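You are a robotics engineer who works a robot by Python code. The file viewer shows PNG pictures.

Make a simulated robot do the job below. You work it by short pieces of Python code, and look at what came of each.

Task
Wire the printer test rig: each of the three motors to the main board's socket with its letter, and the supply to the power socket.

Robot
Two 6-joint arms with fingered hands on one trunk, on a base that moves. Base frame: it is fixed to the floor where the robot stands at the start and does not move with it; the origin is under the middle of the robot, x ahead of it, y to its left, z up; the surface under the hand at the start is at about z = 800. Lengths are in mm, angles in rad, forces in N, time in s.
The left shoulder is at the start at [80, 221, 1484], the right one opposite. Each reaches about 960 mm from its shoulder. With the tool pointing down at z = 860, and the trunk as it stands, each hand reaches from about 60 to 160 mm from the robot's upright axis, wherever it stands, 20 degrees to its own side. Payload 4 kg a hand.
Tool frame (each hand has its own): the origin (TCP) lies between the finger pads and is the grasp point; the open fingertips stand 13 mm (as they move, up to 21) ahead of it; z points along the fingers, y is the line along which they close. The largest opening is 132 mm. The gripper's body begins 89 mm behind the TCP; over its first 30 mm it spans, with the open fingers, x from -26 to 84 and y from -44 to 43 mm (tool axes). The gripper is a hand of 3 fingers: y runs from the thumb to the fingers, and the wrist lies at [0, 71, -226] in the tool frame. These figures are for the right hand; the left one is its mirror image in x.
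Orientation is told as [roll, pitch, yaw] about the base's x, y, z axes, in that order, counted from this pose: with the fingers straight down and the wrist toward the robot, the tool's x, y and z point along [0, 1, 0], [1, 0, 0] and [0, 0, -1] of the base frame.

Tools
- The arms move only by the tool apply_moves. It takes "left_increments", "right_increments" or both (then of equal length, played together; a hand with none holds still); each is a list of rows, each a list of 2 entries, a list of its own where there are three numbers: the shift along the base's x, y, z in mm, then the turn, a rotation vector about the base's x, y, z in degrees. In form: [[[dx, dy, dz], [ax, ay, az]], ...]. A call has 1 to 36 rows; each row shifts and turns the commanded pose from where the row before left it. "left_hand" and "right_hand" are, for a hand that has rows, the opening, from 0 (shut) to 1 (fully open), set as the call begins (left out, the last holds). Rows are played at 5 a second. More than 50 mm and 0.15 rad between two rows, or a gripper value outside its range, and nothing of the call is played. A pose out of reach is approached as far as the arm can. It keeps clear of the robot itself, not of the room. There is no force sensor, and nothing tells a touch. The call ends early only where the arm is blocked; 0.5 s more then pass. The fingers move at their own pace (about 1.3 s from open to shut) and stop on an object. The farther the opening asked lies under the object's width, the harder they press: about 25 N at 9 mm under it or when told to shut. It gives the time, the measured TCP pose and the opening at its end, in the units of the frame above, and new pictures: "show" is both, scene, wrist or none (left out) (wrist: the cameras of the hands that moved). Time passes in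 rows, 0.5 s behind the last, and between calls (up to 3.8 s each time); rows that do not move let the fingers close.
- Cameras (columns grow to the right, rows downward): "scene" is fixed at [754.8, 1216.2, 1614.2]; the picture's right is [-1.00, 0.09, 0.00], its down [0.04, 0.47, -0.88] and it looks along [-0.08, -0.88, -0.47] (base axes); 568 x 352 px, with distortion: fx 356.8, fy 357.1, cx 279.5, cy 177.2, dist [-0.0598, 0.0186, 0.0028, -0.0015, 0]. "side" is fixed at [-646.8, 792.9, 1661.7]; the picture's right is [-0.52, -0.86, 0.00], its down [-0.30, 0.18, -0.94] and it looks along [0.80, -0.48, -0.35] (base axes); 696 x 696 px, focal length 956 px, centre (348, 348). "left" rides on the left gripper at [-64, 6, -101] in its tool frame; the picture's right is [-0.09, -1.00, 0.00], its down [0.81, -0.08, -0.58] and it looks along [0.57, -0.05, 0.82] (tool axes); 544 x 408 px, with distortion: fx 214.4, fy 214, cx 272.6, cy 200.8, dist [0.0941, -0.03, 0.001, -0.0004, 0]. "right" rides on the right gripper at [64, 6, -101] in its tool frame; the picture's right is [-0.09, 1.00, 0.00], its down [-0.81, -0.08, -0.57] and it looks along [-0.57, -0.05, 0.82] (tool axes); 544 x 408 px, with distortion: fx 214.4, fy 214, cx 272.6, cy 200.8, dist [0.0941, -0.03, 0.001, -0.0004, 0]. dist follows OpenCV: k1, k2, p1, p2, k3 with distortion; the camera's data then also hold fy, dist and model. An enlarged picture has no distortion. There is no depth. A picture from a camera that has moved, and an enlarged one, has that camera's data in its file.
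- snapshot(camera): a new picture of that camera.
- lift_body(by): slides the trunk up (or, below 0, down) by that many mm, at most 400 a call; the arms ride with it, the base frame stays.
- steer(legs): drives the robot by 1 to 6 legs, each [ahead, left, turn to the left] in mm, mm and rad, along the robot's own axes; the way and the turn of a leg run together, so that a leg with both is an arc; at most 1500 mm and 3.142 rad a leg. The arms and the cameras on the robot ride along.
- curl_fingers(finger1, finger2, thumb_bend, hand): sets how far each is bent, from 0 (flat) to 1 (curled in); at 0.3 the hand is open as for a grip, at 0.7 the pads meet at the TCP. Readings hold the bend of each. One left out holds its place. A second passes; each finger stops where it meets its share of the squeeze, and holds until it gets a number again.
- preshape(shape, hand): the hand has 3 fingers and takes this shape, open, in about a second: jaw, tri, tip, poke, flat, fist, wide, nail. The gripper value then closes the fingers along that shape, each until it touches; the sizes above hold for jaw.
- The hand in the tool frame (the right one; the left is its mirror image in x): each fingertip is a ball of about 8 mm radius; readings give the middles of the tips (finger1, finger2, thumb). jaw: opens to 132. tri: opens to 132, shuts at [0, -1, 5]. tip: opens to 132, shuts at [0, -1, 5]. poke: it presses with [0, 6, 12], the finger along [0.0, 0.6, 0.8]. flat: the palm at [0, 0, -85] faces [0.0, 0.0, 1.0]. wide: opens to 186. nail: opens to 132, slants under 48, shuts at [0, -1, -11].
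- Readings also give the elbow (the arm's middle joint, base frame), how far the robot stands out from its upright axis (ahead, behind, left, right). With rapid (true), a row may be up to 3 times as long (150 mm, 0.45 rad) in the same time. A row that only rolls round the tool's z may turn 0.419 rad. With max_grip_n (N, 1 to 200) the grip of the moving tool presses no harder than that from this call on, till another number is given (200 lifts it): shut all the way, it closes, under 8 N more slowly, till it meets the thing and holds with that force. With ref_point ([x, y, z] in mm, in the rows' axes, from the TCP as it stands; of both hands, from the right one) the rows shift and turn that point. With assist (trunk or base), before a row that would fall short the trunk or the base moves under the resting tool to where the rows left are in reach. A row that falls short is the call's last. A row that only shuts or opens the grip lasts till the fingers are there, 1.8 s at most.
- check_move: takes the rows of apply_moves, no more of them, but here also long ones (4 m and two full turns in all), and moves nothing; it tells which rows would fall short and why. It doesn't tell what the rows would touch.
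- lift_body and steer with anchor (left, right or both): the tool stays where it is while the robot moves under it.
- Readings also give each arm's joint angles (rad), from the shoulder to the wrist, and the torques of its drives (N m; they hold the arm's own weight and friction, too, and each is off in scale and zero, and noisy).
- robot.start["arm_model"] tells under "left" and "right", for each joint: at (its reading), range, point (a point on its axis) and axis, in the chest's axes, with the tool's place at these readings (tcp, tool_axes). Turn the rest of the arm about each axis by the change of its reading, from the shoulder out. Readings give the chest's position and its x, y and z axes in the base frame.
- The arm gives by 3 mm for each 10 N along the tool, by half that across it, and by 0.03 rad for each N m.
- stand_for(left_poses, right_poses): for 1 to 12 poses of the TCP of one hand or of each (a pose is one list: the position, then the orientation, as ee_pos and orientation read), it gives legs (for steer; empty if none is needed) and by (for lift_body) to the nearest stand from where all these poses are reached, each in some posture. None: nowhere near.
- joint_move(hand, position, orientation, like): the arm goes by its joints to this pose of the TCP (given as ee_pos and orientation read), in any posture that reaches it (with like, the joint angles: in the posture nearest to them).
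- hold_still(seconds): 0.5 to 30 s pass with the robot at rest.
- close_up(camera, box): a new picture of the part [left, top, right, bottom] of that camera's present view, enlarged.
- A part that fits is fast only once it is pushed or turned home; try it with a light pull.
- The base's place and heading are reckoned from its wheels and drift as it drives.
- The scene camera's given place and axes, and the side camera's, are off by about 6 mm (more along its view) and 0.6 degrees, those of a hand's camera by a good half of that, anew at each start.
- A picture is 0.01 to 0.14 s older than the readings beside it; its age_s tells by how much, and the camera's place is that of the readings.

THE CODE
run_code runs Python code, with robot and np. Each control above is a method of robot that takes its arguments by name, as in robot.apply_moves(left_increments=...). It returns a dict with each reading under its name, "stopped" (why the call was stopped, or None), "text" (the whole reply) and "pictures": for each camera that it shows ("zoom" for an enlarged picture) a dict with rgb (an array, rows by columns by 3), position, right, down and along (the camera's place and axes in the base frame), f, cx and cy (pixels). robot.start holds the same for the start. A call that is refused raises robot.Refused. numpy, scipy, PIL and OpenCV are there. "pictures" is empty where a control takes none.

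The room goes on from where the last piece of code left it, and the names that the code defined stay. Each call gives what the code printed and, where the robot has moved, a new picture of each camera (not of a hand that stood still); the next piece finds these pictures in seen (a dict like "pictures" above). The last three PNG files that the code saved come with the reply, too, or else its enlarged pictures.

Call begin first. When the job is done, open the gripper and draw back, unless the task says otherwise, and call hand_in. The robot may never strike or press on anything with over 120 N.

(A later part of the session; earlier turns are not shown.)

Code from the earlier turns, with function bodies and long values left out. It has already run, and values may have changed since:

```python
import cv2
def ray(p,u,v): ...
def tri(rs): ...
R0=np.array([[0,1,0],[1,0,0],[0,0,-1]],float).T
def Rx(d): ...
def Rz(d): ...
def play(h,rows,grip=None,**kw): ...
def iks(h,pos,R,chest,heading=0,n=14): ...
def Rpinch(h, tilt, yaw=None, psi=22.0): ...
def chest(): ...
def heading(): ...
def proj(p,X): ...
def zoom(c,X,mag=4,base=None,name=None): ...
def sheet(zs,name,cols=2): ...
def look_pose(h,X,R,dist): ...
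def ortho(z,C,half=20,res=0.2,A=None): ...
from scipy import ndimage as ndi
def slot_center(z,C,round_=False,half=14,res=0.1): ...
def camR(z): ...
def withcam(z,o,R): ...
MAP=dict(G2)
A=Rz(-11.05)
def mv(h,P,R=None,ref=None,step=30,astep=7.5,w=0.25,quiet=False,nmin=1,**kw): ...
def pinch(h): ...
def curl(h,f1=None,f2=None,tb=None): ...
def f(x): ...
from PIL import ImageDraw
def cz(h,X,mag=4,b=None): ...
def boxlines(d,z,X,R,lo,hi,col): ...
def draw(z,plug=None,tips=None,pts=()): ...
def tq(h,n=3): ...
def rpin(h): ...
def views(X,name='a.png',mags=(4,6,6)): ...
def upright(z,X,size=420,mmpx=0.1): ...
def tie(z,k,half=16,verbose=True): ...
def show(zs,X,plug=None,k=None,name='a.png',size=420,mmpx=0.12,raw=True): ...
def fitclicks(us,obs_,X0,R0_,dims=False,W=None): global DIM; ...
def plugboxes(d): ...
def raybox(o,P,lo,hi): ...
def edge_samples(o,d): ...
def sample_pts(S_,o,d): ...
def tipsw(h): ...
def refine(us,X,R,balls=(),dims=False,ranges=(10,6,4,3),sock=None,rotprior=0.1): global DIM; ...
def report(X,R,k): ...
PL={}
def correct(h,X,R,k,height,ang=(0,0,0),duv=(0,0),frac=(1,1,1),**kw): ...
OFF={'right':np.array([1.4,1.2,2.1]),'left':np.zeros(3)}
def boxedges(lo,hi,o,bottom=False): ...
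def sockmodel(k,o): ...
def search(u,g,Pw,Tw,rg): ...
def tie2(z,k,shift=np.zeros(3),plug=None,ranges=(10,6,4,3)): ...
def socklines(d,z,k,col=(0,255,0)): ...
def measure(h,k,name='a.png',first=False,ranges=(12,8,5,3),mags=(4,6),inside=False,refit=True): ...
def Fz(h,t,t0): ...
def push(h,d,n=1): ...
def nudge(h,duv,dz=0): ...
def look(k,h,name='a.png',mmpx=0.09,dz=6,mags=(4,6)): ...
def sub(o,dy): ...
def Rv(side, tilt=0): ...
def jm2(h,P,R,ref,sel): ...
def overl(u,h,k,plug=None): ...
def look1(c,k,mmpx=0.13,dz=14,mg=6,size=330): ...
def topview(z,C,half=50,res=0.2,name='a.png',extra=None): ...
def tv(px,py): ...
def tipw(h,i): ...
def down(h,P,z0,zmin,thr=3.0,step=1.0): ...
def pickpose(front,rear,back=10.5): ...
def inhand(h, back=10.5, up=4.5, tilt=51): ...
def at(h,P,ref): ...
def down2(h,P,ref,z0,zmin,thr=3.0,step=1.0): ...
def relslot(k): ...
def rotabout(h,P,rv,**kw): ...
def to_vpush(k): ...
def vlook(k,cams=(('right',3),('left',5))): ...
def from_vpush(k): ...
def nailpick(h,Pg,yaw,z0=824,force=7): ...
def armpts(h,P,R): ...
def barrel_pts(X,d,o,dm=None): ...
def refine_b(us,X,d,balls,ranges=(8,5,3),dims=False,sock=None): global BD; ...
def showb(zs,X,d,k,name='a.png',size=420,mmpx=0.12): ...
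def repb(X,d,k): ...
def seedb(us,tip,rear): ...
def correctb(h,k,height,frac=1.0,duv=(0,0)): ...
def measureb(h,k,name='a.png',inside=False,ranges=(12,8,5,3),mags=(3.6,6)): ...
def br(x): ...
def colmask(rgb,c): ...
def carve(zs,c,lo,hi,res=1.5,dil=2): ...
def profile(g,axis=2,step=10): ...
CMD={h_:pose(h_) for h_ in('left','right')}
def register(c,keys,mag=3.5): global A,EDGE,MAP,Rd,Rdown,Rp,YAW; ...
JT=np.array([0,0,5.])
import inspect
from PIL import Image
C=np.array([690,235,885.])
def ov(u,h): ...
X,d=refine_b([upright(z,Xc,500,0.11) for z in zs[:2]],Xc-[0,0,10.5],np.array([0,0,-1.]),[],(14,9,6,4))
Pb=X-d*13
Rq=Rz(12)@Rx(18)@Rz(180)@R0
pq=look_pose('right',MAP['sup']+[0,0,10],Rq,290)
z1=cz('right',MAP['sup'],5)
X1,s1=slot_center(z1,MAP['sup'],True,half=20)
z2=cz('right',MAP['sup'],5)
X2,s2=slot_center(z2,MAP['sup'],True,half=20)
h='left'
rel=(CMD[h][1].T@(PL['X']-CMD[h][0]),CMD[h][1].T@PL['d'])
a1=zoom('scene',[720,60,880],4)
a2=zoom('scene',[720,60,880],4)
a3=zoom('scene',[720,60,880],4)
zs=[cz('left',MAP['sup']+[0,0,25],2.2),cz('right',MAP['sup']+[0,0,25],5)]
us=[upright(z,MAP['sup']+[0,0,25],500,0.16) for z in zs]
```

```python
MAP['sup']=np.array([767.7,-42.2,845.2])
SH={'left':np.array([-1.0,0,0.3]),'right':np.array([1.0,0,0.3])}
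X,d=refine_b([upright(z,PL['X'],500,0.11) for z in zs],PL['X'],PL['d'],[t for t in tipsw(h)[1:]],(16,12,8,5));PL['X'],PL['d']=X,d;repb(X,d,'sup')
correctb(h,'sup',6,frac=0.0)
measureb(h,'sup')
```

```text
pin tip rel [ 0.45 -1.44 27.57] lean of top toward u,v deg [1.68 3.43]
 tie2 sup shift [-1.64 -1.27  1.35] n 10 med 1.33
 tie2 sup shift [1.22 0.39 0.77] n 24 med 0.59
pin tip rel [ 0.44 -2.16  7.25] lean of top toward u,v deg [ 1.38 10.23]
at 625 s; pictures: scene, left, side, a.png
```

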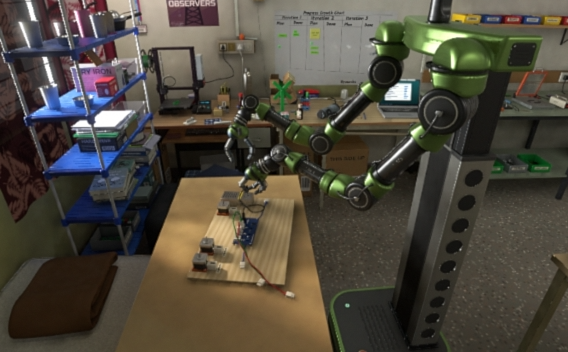

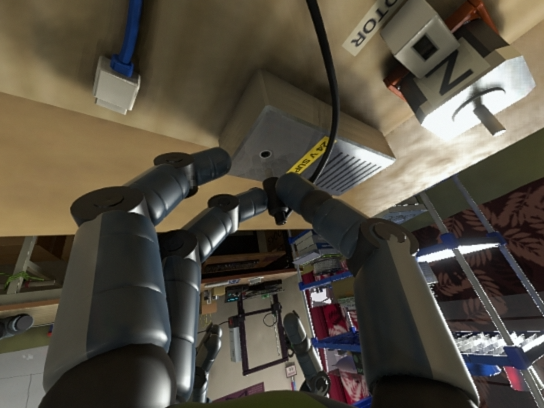

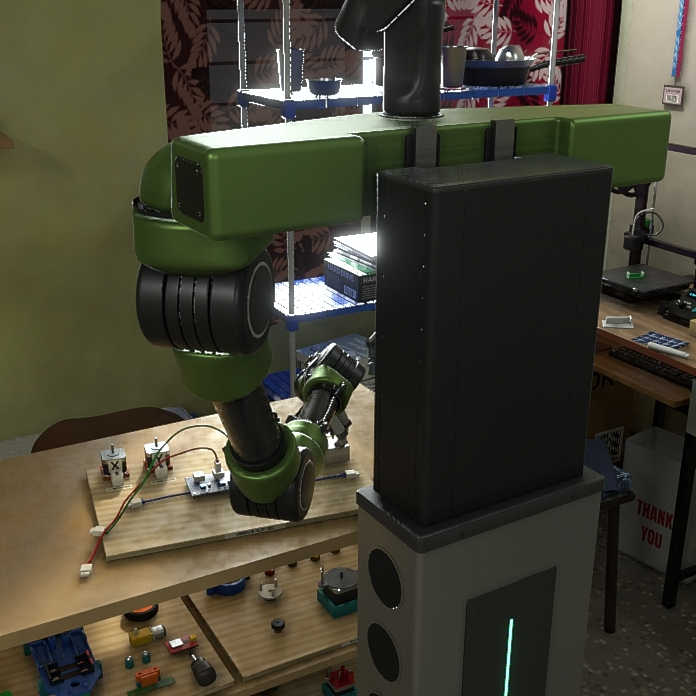

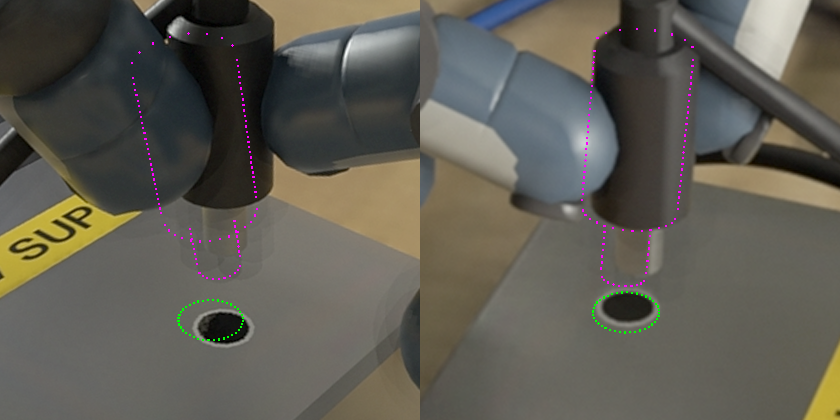

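```python
def holetie(z,k):
    im,P=ortho(z,MAP[k],12,0.08);g=ndi.gaussian_filter(im.astype(float).mean(2),1.5)
    n=g.shape[0];best=None;yy,xx=(np.mgrid[-70:71,-70:71])*0.08;rr=np.hypot(xx,yy)
    T=np.exp(-((rr-3.6)/0.4)**2)-0.8*(rr<2.9)
    s=cv2.matchTemplate(g.astype(np.float32),T.astype(np.float32),cv2.TM_CCOEFF_NORMED);i,j=np.unravel_index(s.argmax(),s.shape);X=P[i+70,j+70]
    o=np.array(z['position']);d=(X-o)/np.linalg.norm(X-o);e=MAP[k]-X;e-=d*(e@d);print('holetie',s.max().round(2),e)
    return e
robot.hold_still(seconds=1)
zs=[]
for c,mg in (('left',3.6),('right',6)):
    z=cz(c,MAP['sup']+[0,0,11],mg);SH[c]=holetie(z,'sup');zs.append(withcam(z,z['position']+SH[c],camR(z)))
us=[upright(z,MAP['sup']+[0,0,16],600,0.08) for z in zs];sheet(us,'a.png')
```

```text
holetie 0.91 [ 0.29 -1.36  1.68]
holetie 0.93 [1.1  0.22 0.07]
at 626 s; pictures: scene, side, a.png
```

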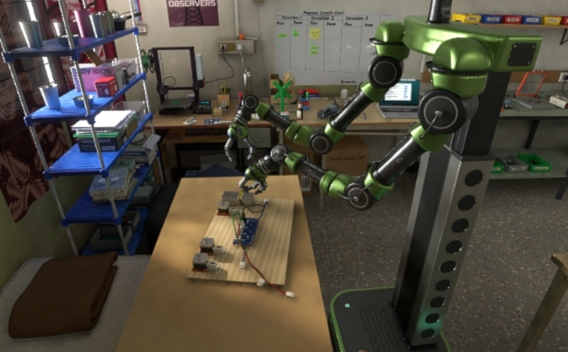

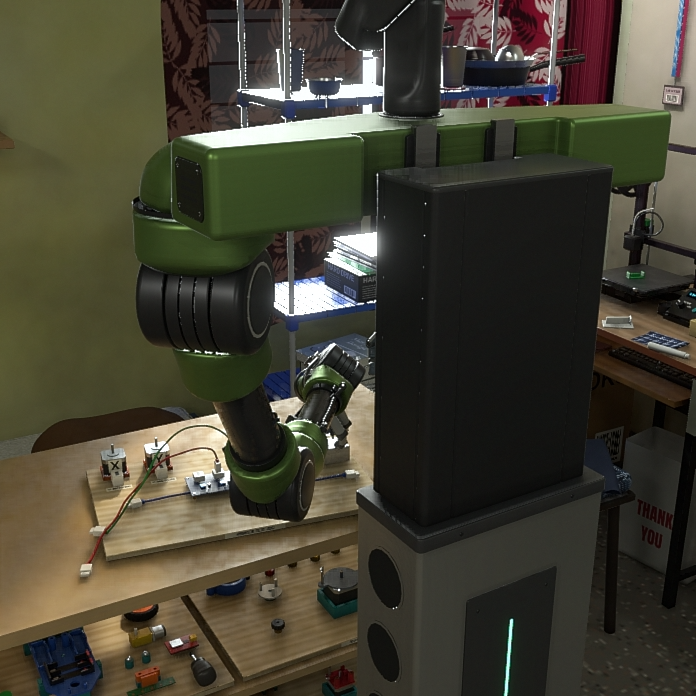

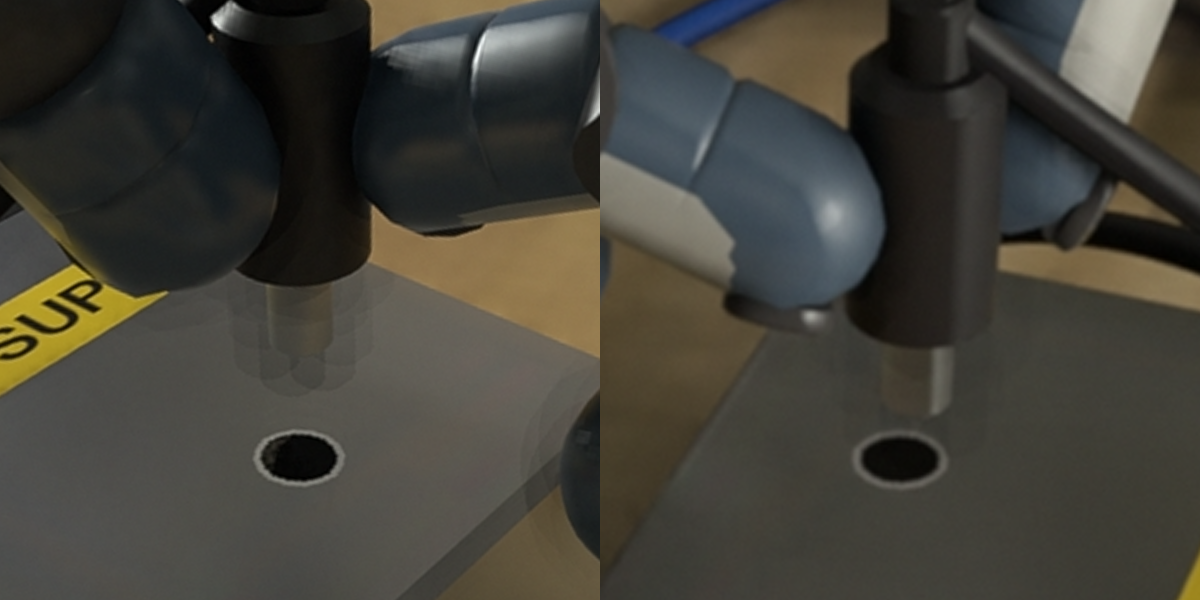

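```python
for a,b in [((301,343),(315,401)),((300,262),(319,320)),((291,18),(329,85))]:
    Xp,e=tri([ray(us[0],*a),ray(us[1],*b)]);print(A.T@(Xp-MAP['sup']),e)
PL['X'],PL['d']=seedb(us,[(301,343),(915,401)],[(291,18),(929,85)])
def measureb2(h,k,name='a.png',inside=False,ranges=(6,4,3),retie=True):
    o='left' if h=='right' else 'right';zs=[]
    for c,mg in ((h,3.6),(o,6)):
        z=cz(c,MAP[k]+[0,0,11],mg)
        if retie: SH[c]=holetie(z,k)
        zs.append(withcam(z,z['position']+SH[c],camR(z)))
    X,d=refine_b([upright(z,PL['X'],500,0.11) for z in zs],PL['X'],PL['d'],[t+OFF[h] for t in tipsw(h)[1:]],ranges,sock=MAP[k][2] if inside else None)
    PL['X'],PL['d']=X,d;showb(zs,X,d,k,name);return repb(X,d,k)
measureb2(h,'sup')
```

```text
[ 2.54 -3.35  8.88] [0.0, 0.0]
[ 2.78 -3.37 16.85] [0.08, 0.08]
[ 3.32 -2.92 38.35] [0.11, 0.11]
length 29.481221559581755
holetie 0.91 [ 0.29 -1.36  1.68]
holetie 0.93 [1.1  0.22 0.07]
pin tip rel [ 2.61 -3.22  9.23] lean of top toward u,v deg [ 1.44 -0.03]
at 626 s; pictures: a.png
```

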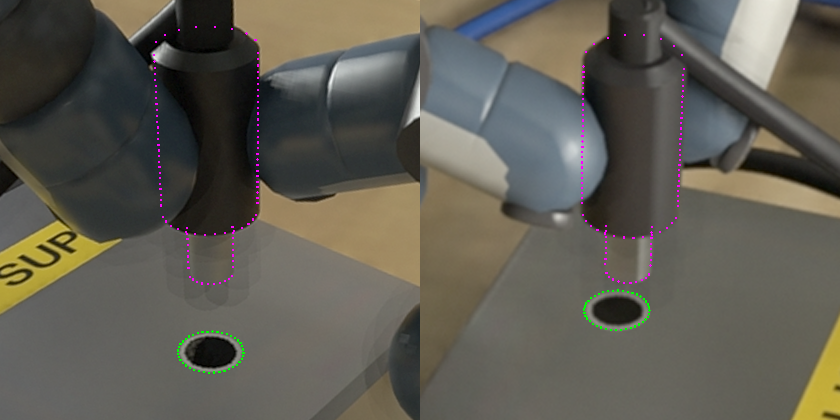

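```python
correctb(h,'sup',2.0,frac=1.0)
robot.hold_still(seconds=0.5)
measureb2(h,'sup',retie=False)
```

```text
pin tip rel [ 0.2  -0.02  1.85] lean of top toward u,v deg [-0.03  0.38]
at 628 s; pictures: scene, left, side, a.png
```

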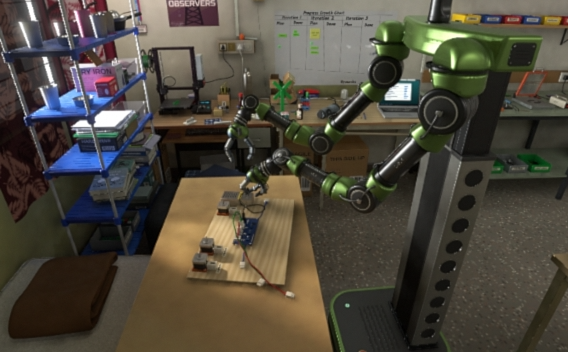

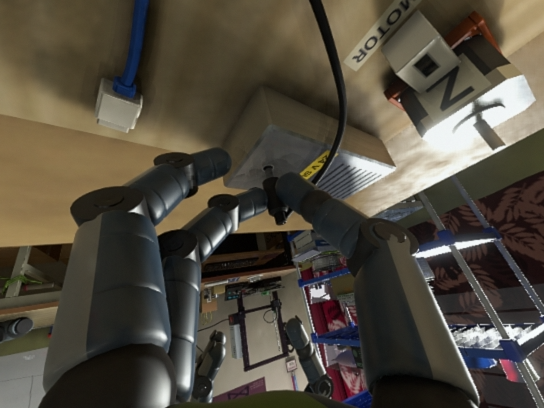

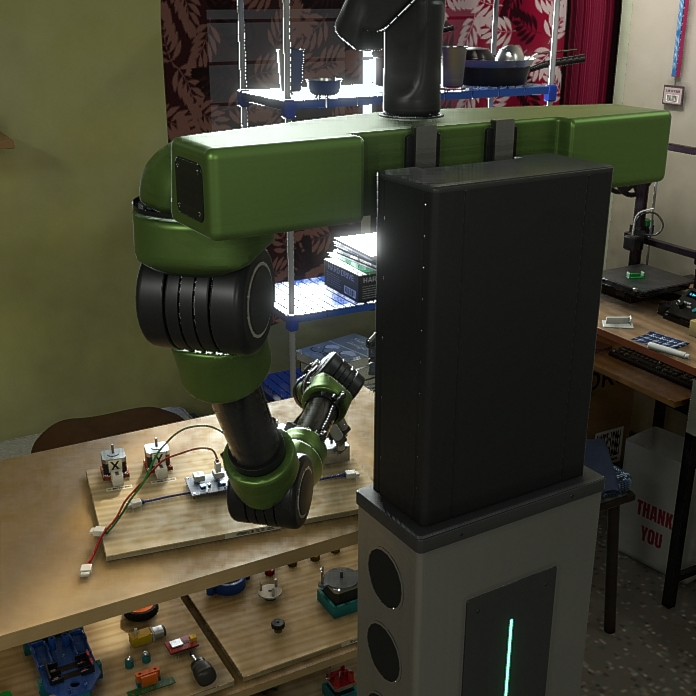

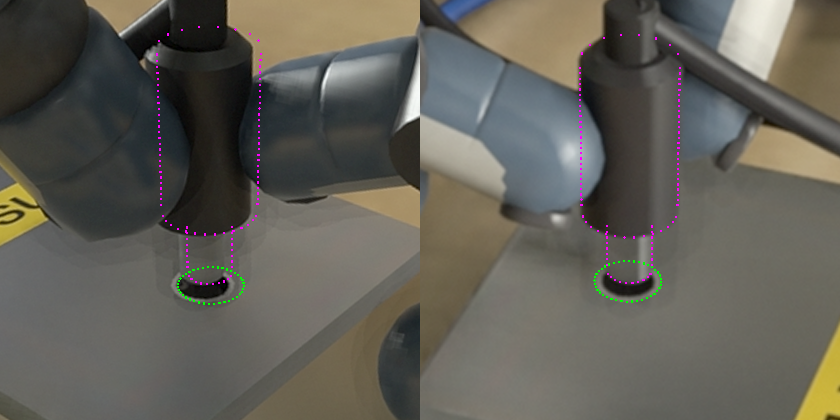

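```python
print([A.T@(t-MAP['sup']) for t in tipsw(h)])
PL['t0']=tq(h,2)
for dz in (-2,-2,-2,-1.5,-1.5): nudge(h,(-0.05,0),dz)
measureb2(h,'sup',inside=True,retie=False,ranges=(10,6,4,3))
```

```text
[array([-37.76,   1.21,   4.39]), array([-10.74,  -6.95,  20.55]), array([ 1.16, 11.12, 19.93])]
nudge (-0.05, 0) -2 read-cmd [ 0.51 -0.09  0.42] F [-1.41  0.29  1.19]
nudge (-0.05, 0) -2 read-cmd [ 0.13 -0.49  0.53] F [-0.87  0.19  2.08]
nudge (-0.05, 0) -2 read-cmd [0.97 0.18 3.33] F [-1.47  0.28  4.02]
nudge (-0.05, 0) -1.5 read-cmd [ 1.04 -0.42  2.83] F [-0.24  0.71  4.57]
nudge (-0.05, 0) -1.5 read-cmd [ 0.67 -0.3   4.04] F [-0.84  0.57  6.21]
pin tip rel [-0.75  2.47 -6.61] lean of top toward u,v deg [ 3.74 -8.48]
at 631 s; pictures: scene, left, side, a.png
```

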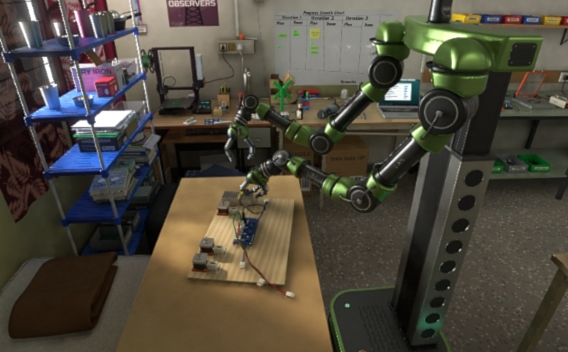

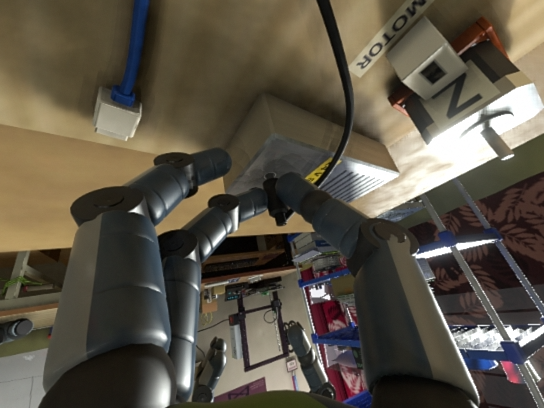

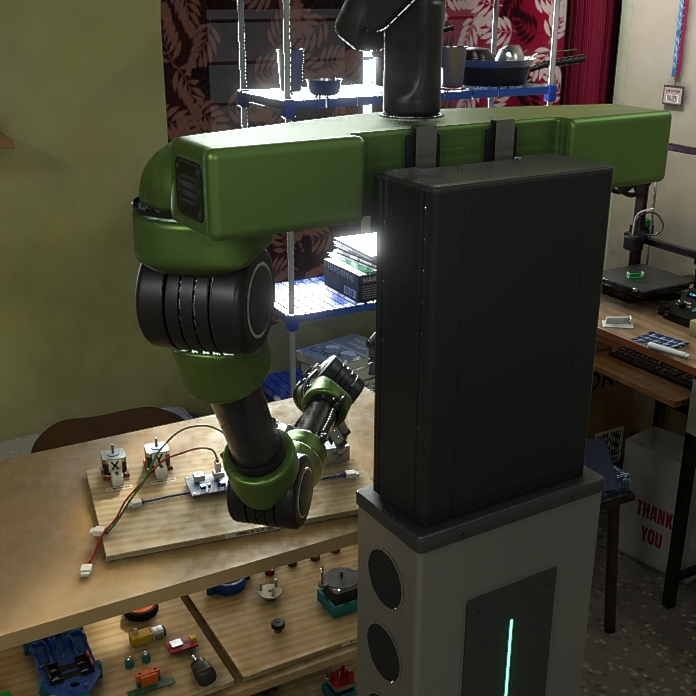

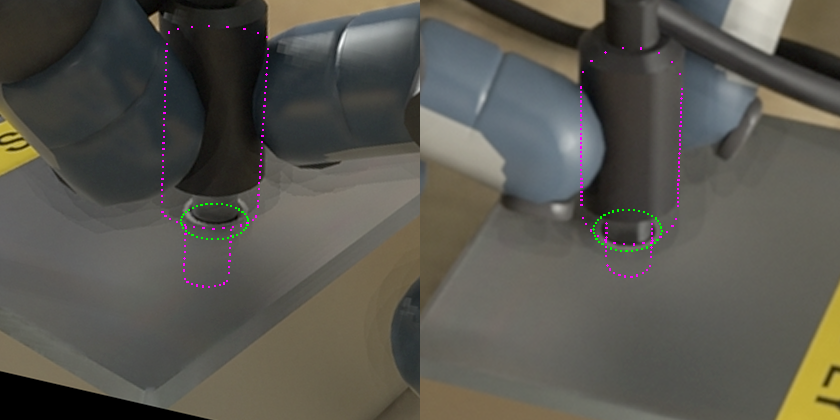

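```python
ims=[]
for i in range(3):
    for dz in (-1.5,-1.5): nudge(h,(-0.15,0),dz)
    ims+=[look1('left','sup',0.11,10,3.6,380),look1('right','sup',0.11,10,6,380)]
sheet(ims[0::2]+ims[1::2],'a.png',3)
```

```text
nudge (-0.15, 0) -1.5 read-cmd [ 0.7  -0.22  5.24] F [-0.72  0.37  6.38]
nudge (-0.15, 0) -1.5 read-cmd [ 0.31 -0.53  4.86] F [0.48 0.88 7.5 ]
nudge (-0.15, 0) -1.5 read-cmd [ 0.77 -0.57  4.96] F [-1.46  0.76 10.19]
nudge (-0.15, 0) -1.5 read-cmd [ 0.8  -0.5   6.27] F [0.55 0.19 9.08]
nudge (-0.15, 0) -1.5 read-cmd [ 1.82 -0.23  6.67] F [-2.28  0.92 11.35]
nudge (-0.15, 0) -1.5 read-cmd [ 1.97 -0.23  8.07] F [-1.    0.6  11.45]
at 634 s; pictures: scene, left, side, a.png
```

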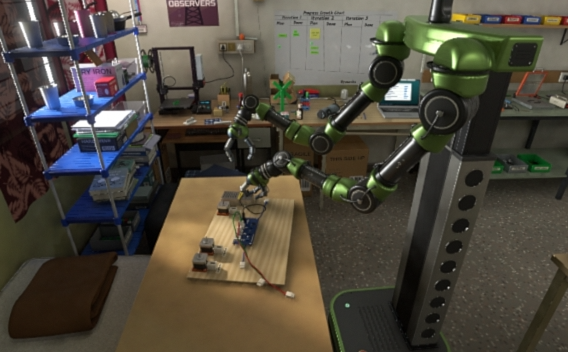

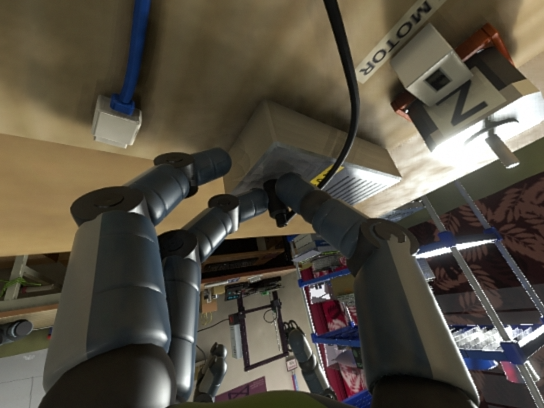

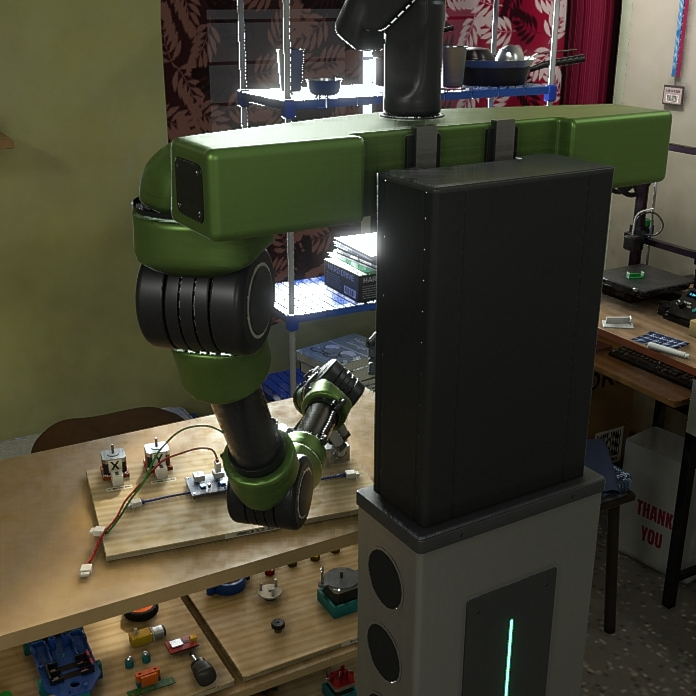

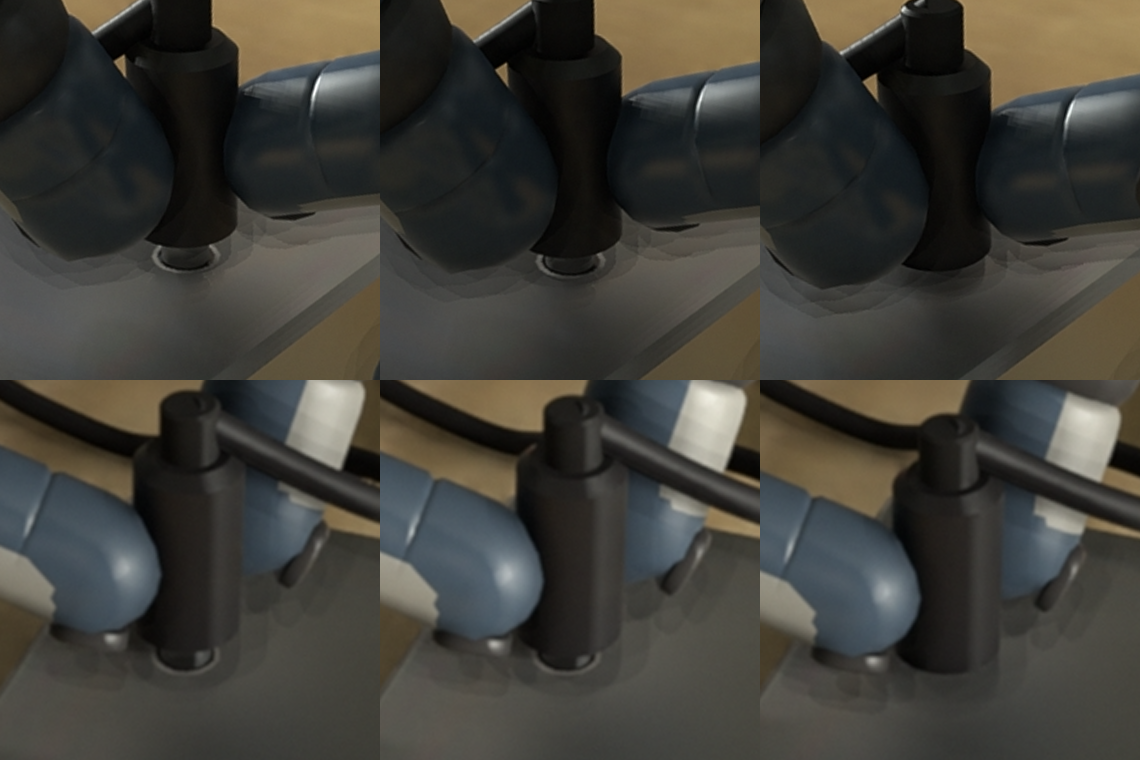

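```python
ims=[]
for i in range(3):
    robot.hold_still(seconds=0.5)
    ims+=[look1('left','sup',0.11,10,3.6,380),look1('right','sup',0.11,10,6,380)]
    if i<2: nudge(h,(-0.2,0),-2)
def ovs(u,k):
    im=Image.fromarray((255*(u['rgb']/255.)**0.7).astype(np.uint8));dr=ImageDraw.Draw(im)
    for a,b in proj(u,barrel_pts(MAP[k],np.array([0,0,-1.]),u['position'])[0]): dr.ellipse([a-.6,b-.6,a+.6,b+.6],fill=(255,0,255))
    return np.array(im)
sheet([ovs(u,'sup') for u in ims[0::2]+ims[1::2]],'a.png',3)
```

```text
nudge (-0.2, 0) -2 read-cmd [ 2.17 -0.23 10.  ] F [ 0.8   0.52 13.73]
nudge (-0.2, 0) -2 read-cmd [ 2.39 -0.32 11.78] F [-0.68  1.72 18.29]
at 636 s; pictures: scene, side, a.png
```

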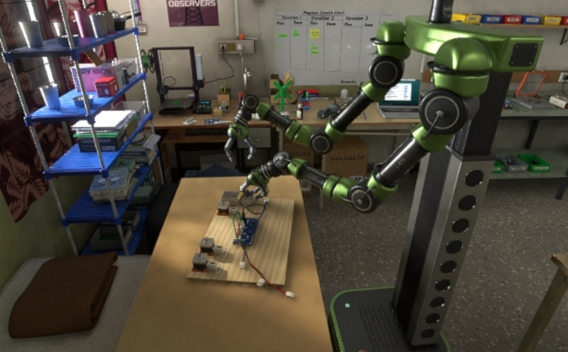

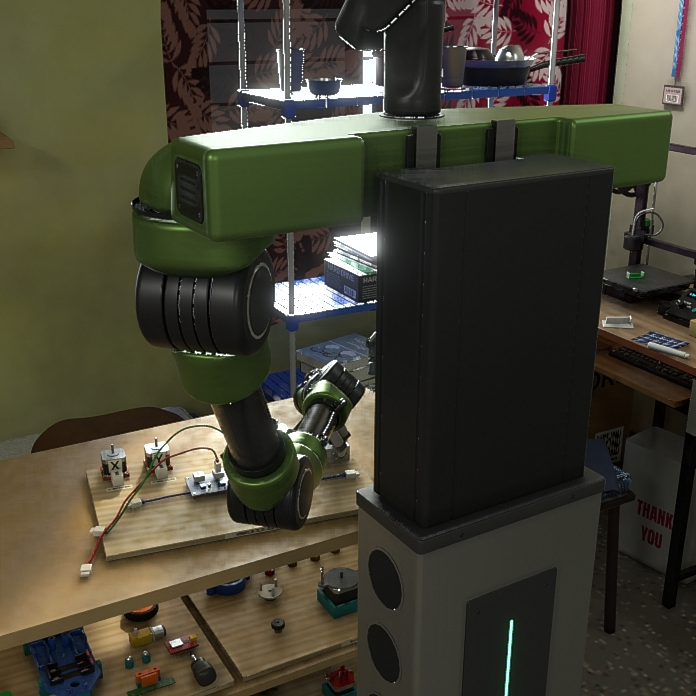

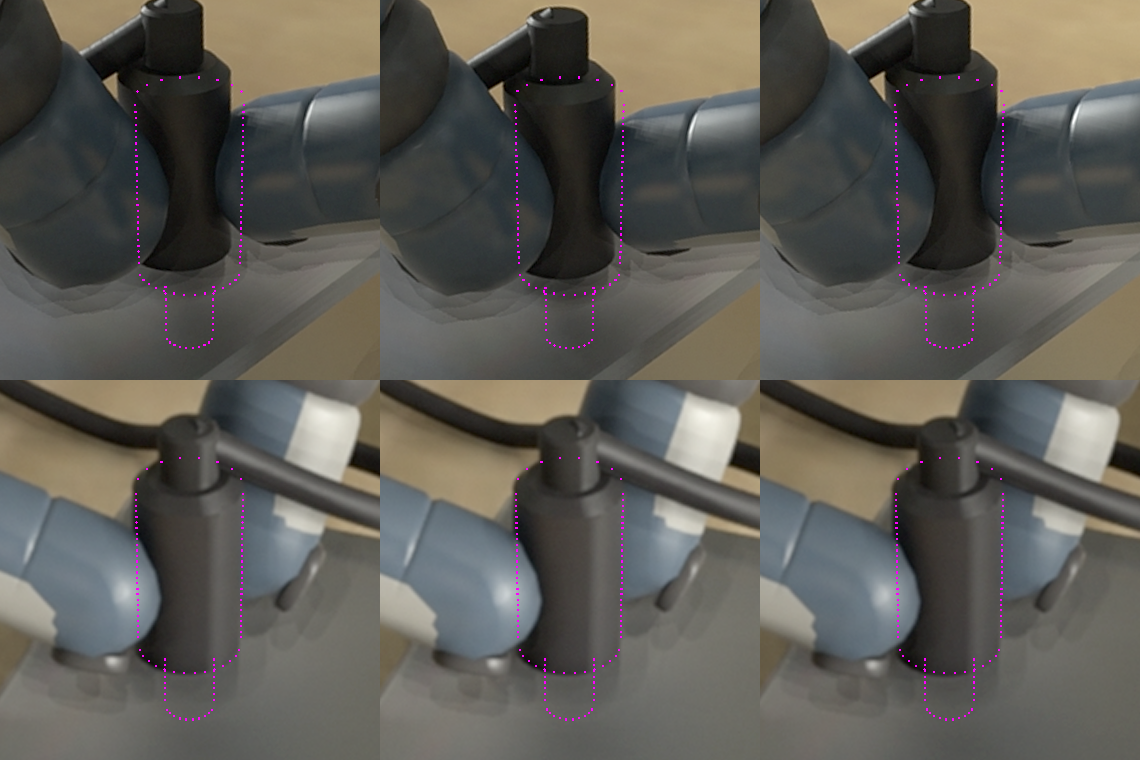

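```python
for dz in (4,4,4,2,2): nudge(h,(0.45 if dz>2 else 0.2,0),dz)
a1=ovs(look1('right','sup',0.11,10,6,380),'sup')
nudge(h,(-0.2,0),-3)
curl(h,None,0.62,0.63)
mv(h,pinch(h)+Rz(40)@[-3,18,14],step=6,quiet=True)
a2=ovs(look1('right','sup',0.11,10,6,380),'sup')
mv(h,pinch(h)+Rz(40)@[-10,25,70],step=12,quiet=True)
robot.hold_still(seconds=0.5)
a3=ovs(look1('right','sup',0.11,10,6,380),'sup')
sheet([a1,a2,a3],'a.png',3)
```

```text
nudge (0.45, 0) 4 read-cmd [ 1.95 -0.42  7.75] F [ 0.37  0.64 12.6 ]
nudge (0.45, 0) 4 read-cmd [ 1.49 -0.42  4.05] F [ 0.18 -0.42  6.46]
nudge (0.45, 0) 4 read-cmd [ 1.25 -0.37  0.59] F [ 0.14 -0.08  0.35]
nudge (0.2, 0) 2 read-cmd [ 0.91 -0.3  -2.33] F [ 0.38 -0.35 -2.19]
nudge (0.2, 0) 2 read-cmd [ 0.77 -2.12 -2.02] F [-0.12  0.23 -7.44]
nudge (-0.2, 0) -3 read-cmd [ 0.94 -1.93  1.19] F [-0.69  1.38 -2.95]
left tips [[-11.7, 33.7, 4.9], [11.7, 21.0, 4.3], [0.5, -19.3, 3.9]] [0.55, 0.62, 0.63]
at 644 s; pictures: scene, left, side, a.png
```

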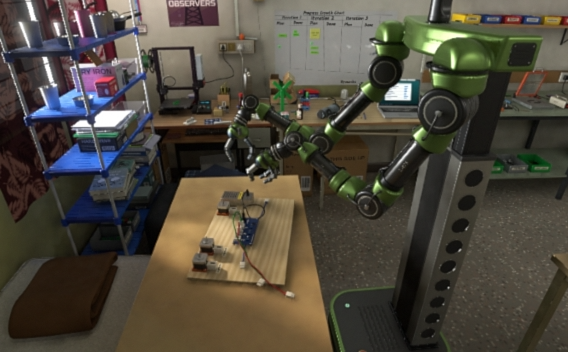

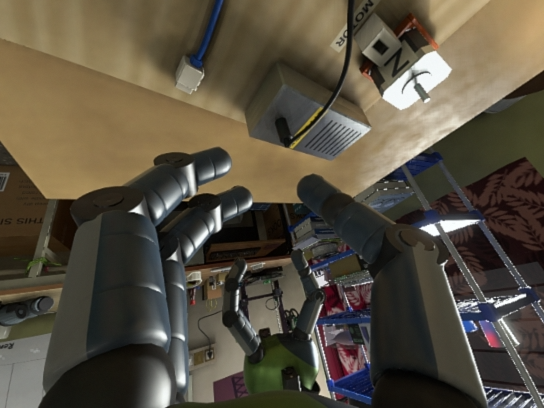

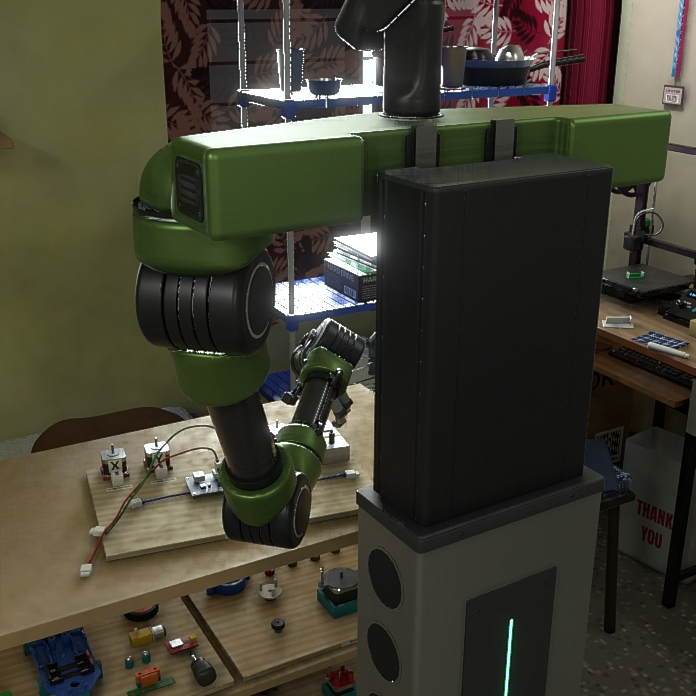

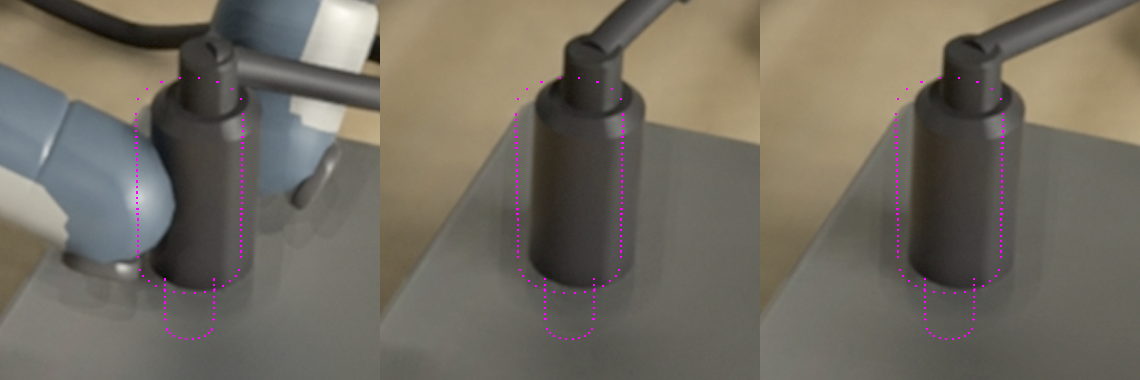

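```python
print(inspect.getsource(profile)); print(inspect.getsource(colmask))
mv('left',[690,120,1040],step=25,quiet=True)
mv('left',[640,430,1020],step=30)
mv('right',[760,-240,1070],ref=[0,0,0],step=30,quiet=True)
Rh=Rz(-20)@Rx(22)@Rz(180)@R0
jm2('right',[720,-20,1090],Rh,JT,lambda x:x[4]<0 and x[5]<0)
mv('right',[790,110,1040],ref=JT,step=30)
play('right',[[[0,0,0],[0,0,0]]],grip=0.6)
C=np.array([810,250,870.])
zs=[cz('right',C,1.8),cz('left',C,1.6),zoom('side',C,3.5),zoom('scene',C,4.5)]
sheet(zs,'a.png')
```

```text
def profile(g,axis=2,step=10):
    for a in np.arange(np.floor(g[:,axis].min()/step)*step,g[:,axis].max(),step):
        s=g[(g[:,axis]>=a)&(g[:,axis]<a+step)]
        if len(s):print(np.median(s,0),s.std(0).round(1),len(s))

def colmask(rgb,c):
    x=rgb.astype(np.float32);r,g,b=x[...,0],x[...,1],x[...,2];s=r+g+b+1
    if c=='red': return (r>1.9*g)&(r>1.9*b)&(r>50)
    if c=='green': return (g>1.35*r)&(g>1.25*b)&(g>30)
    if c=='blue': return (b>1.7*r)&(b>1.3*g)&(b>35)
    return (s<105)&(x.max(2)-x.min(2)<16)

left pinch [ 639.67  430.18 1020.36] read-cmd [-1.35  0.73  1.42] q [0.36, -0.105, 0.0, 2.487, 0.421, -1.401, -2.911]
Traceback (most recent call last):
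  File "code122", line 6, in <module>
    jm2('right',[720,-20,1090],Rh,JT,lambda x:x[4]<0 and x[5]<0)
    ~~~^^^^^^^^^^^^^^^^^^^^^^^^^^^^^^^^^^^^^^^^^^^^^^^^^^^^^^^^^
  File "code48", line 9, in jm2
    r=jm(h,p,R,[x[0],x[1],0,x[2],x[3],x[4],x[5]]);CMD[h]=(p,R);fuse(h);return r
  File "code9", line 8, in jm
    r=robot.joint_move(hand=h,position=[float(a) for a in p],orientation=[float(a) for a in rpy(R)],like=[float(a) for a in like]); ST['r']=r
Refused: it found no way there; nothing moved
at 650 s; pictures: scene, right, left, side
```

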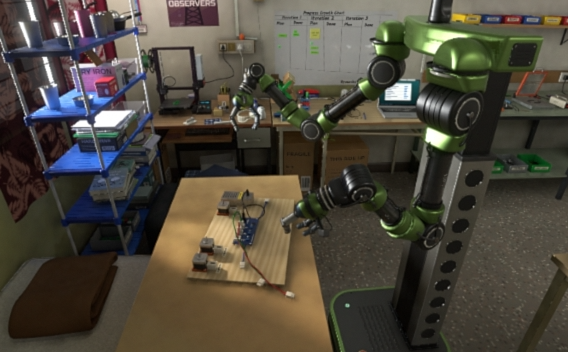

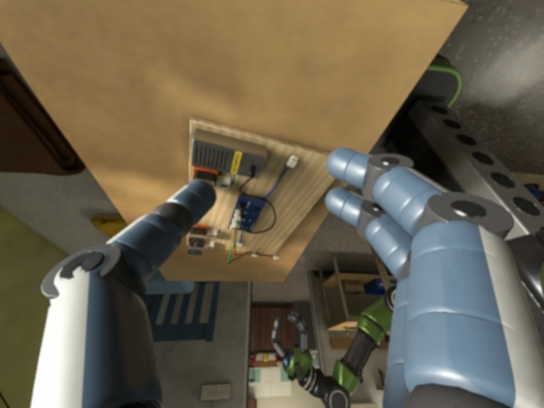

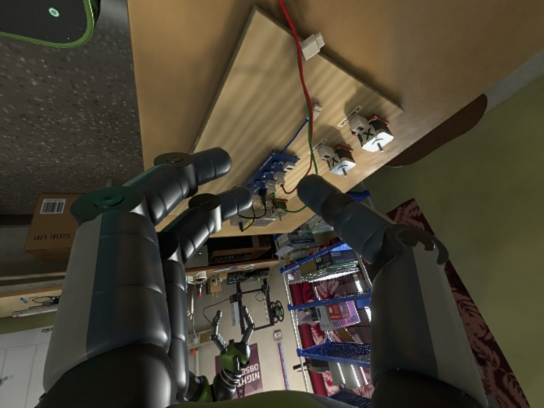

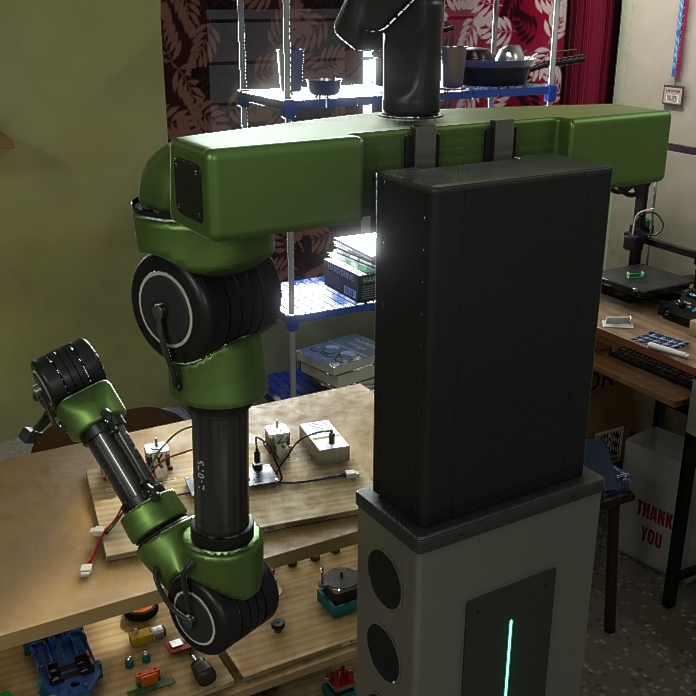

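```python
for P,Rr in [([790,-120,1030],Rz(-45)@Rx(22)@Rz(180)@R0),([760,-200,1040],Rz(-60)@Rx(22)@Rz(180)@R0),([800,-200,1020],Rz(-90)@Rx(22)@Rz(180)@R0)]:
    try:
        jm2('right',P,Rr,JT,lambda x:x[4]<0 and x[5]<0);break
    except Exception as e: print(P,repr(e))
mv('right',[790,110,1040],Rh,ref=JT,step=30)
play('right',[[[0,0,0],[0,0,0]]],grip=0.6)
C=np.array([810,250,870.])
zs=[cz('right',C,1.8),cz('left',C,1.6),zoom('side',C,3.5),zoom('scene',C,4.5)]
sheet(zs,'a.png')
```

```text
right None [789.2, -121.8, 1034.2] [0.23, 0.4, 0.0, 1.981, -0.093, -1.599, -2.492]
right pinch [ 792.18  115.21 1042.87] read-cmd [1.24 0.36 1.36] q [-0.178, 0.44, 0.0, 1.951, -0.072, -1.613, -2.505]
at 660 s; pictures: scene, right, side, a.png
```

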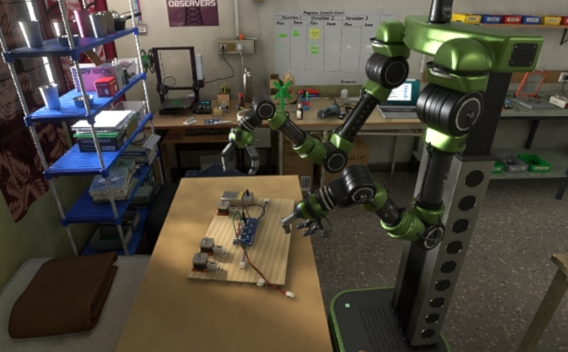

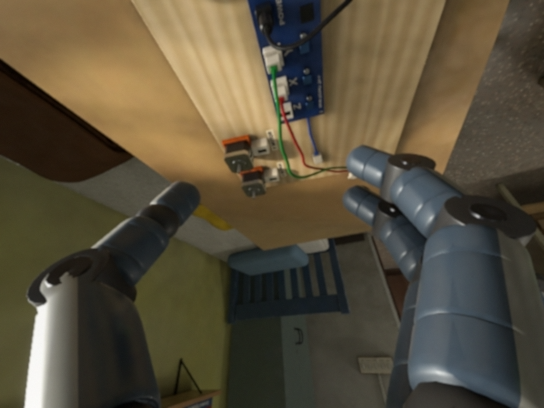

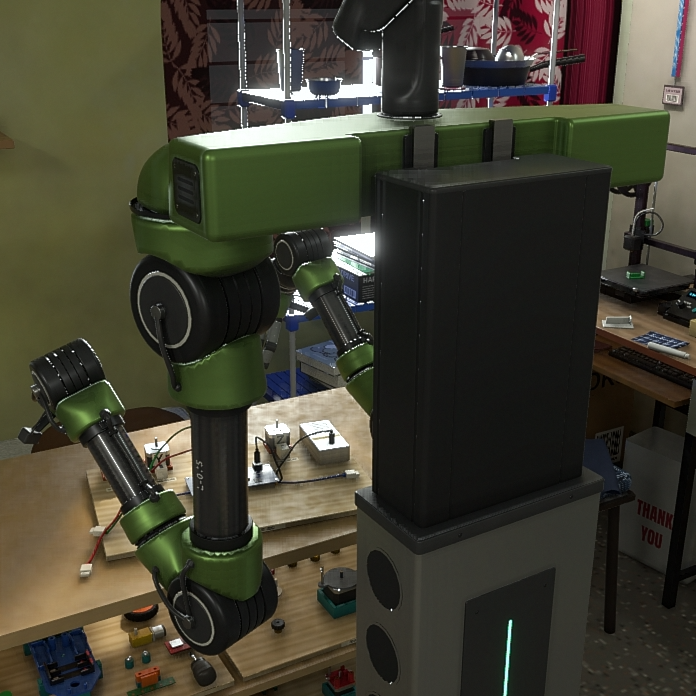

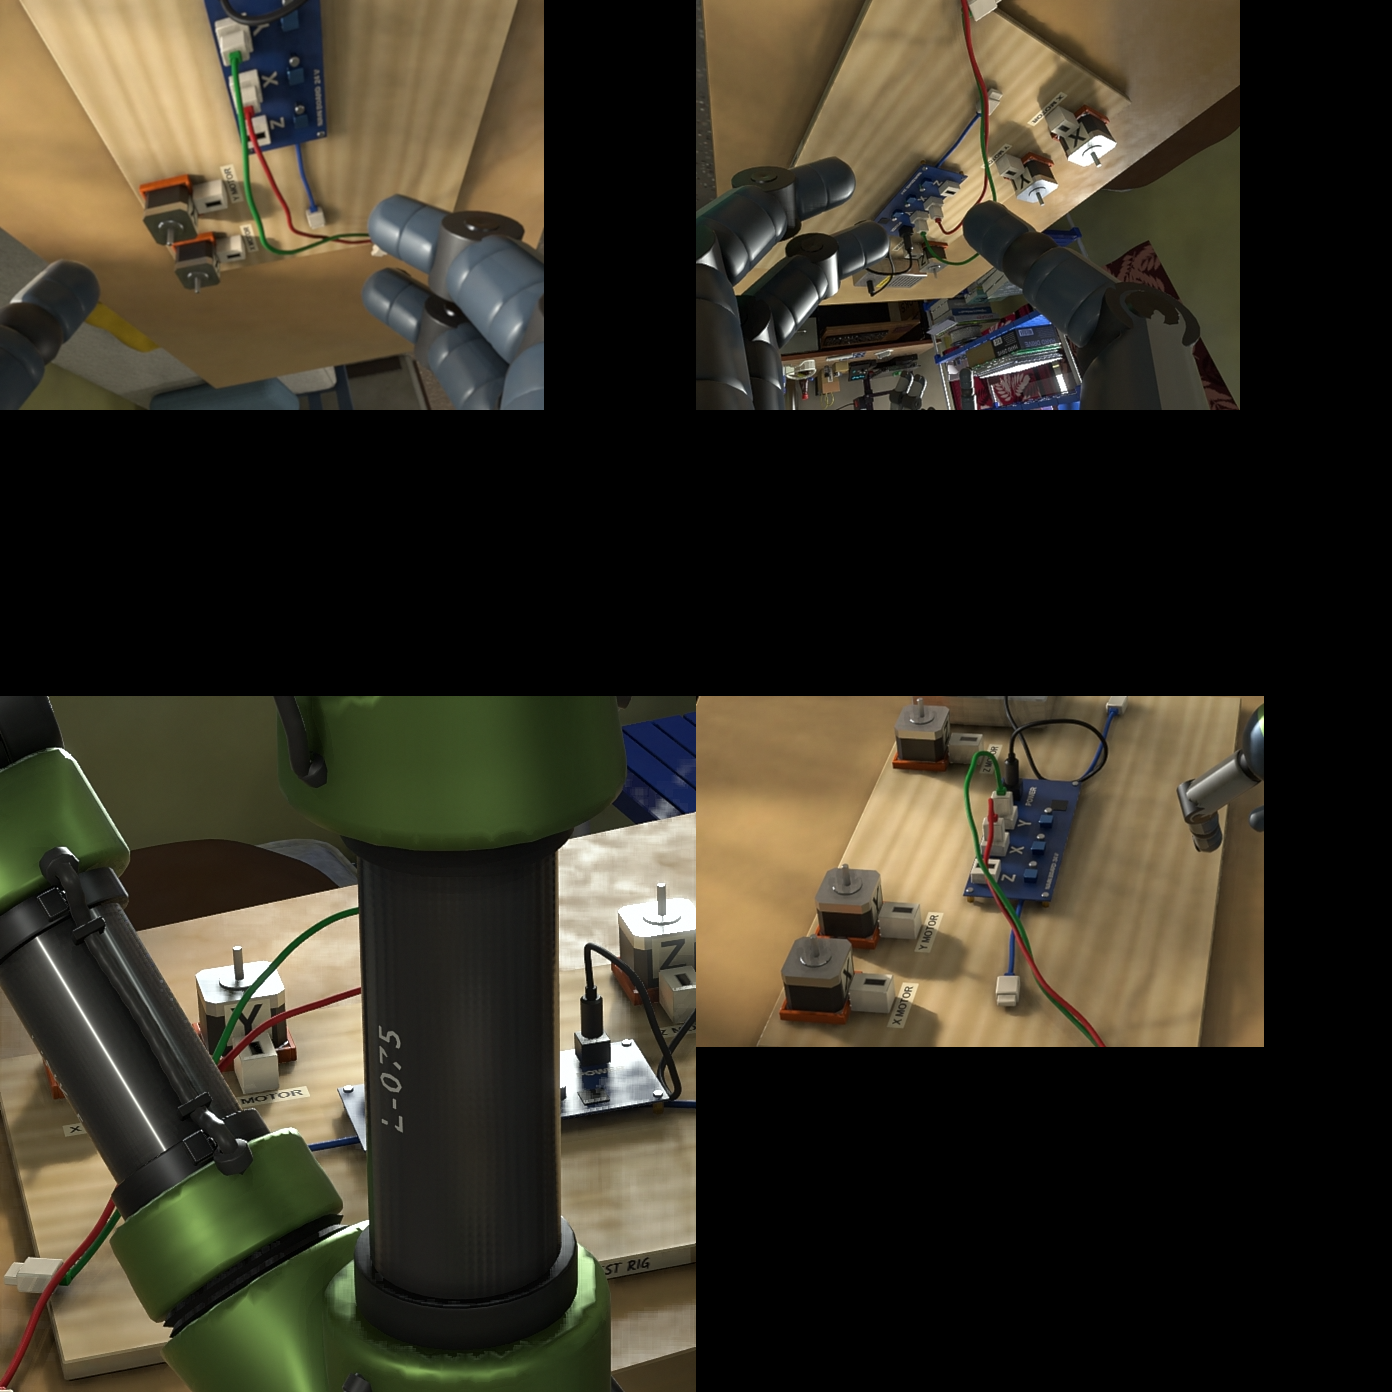

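```python
mv('left',[650,430,1040],Rpinch('left',-20,55,26),step=30,quiet=True)
zs=[cz('right',C,2.2),cz('left',C,1.8),zoom('scene',C,4.5)]
for c in ('green','red'):
    g=carve(zs[:2],c,[740,130,850],[860,330,960],1.5,1);g2=carve(zs,c,[740,130,850],[860,330,960],1.5,4);print(c);profile(g,1,15)
sheet(zs[:2],'a.png')
```

```text
green
[797.  143.5 863.5] [ 1.9  3.2 12.4] 393
[800.   157.   898.75] [1.8 4.3 5.8] 212
[806. 172. 913.] [2.4 4.4 3.5] 101
[810.5 187.  920.5] [1.7 4.3 2.2] 119
[812. 202. 925.] [1.6 4.3 2.1] 121
[813.5 220.  926.5] [18.1  4.8  8.8] 138
[810.5 233.5 929.5] [20.5  4.3  9.6] 456
[819.5 248.5 913. ] [ 5.4  4.3 10.6] 533
[828.5 263.5 877. ] [ 8.   3.9 21.4] 653
[810.5 277.  902.5] [ 5.1  4.5 10.2] 125
[804.5 292.  890.5] [3.3 4.2 3.7] 107
[792.5 308.5 877. ] [3.9 4.2 3.9] 115
[782.  322.  863.5] [3.1 4.4 3.9] 116
red
[797.  161.5 890.5] [1.2 2.9 3.4] 79
[798.5 176.5 893.5] [ 2.8  4.1 22.9] 304
[801.5 184.  875.5] [ 3.   4.2 17.7] 235
[801.5 203.5 884.5] [1.4 4.3 2.4] 111
[801.5 218.5 886. ] [1.7 4.4 2.8] 134
[800.  235.  887.5] [19.3  4.3 25. ] 212
[801.5 247.  886. ] [14.6  4.7 16.6] 151
[783.5 262.  905.5] [19.1  4.4 18.7] 282
[804.5 278.5 880. ] [ 6.1  4.3 10.2] 415
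[801.5 290.5 872.5] [4.5 4.2 6.6] 218
[794. 301. 874.] [1.4 0.6 1.2] 6
[786.5  325.75 856.  ] [0.9 2.3 1.7] 14
at 662 s; pictures: scene, left, side, a.png
```

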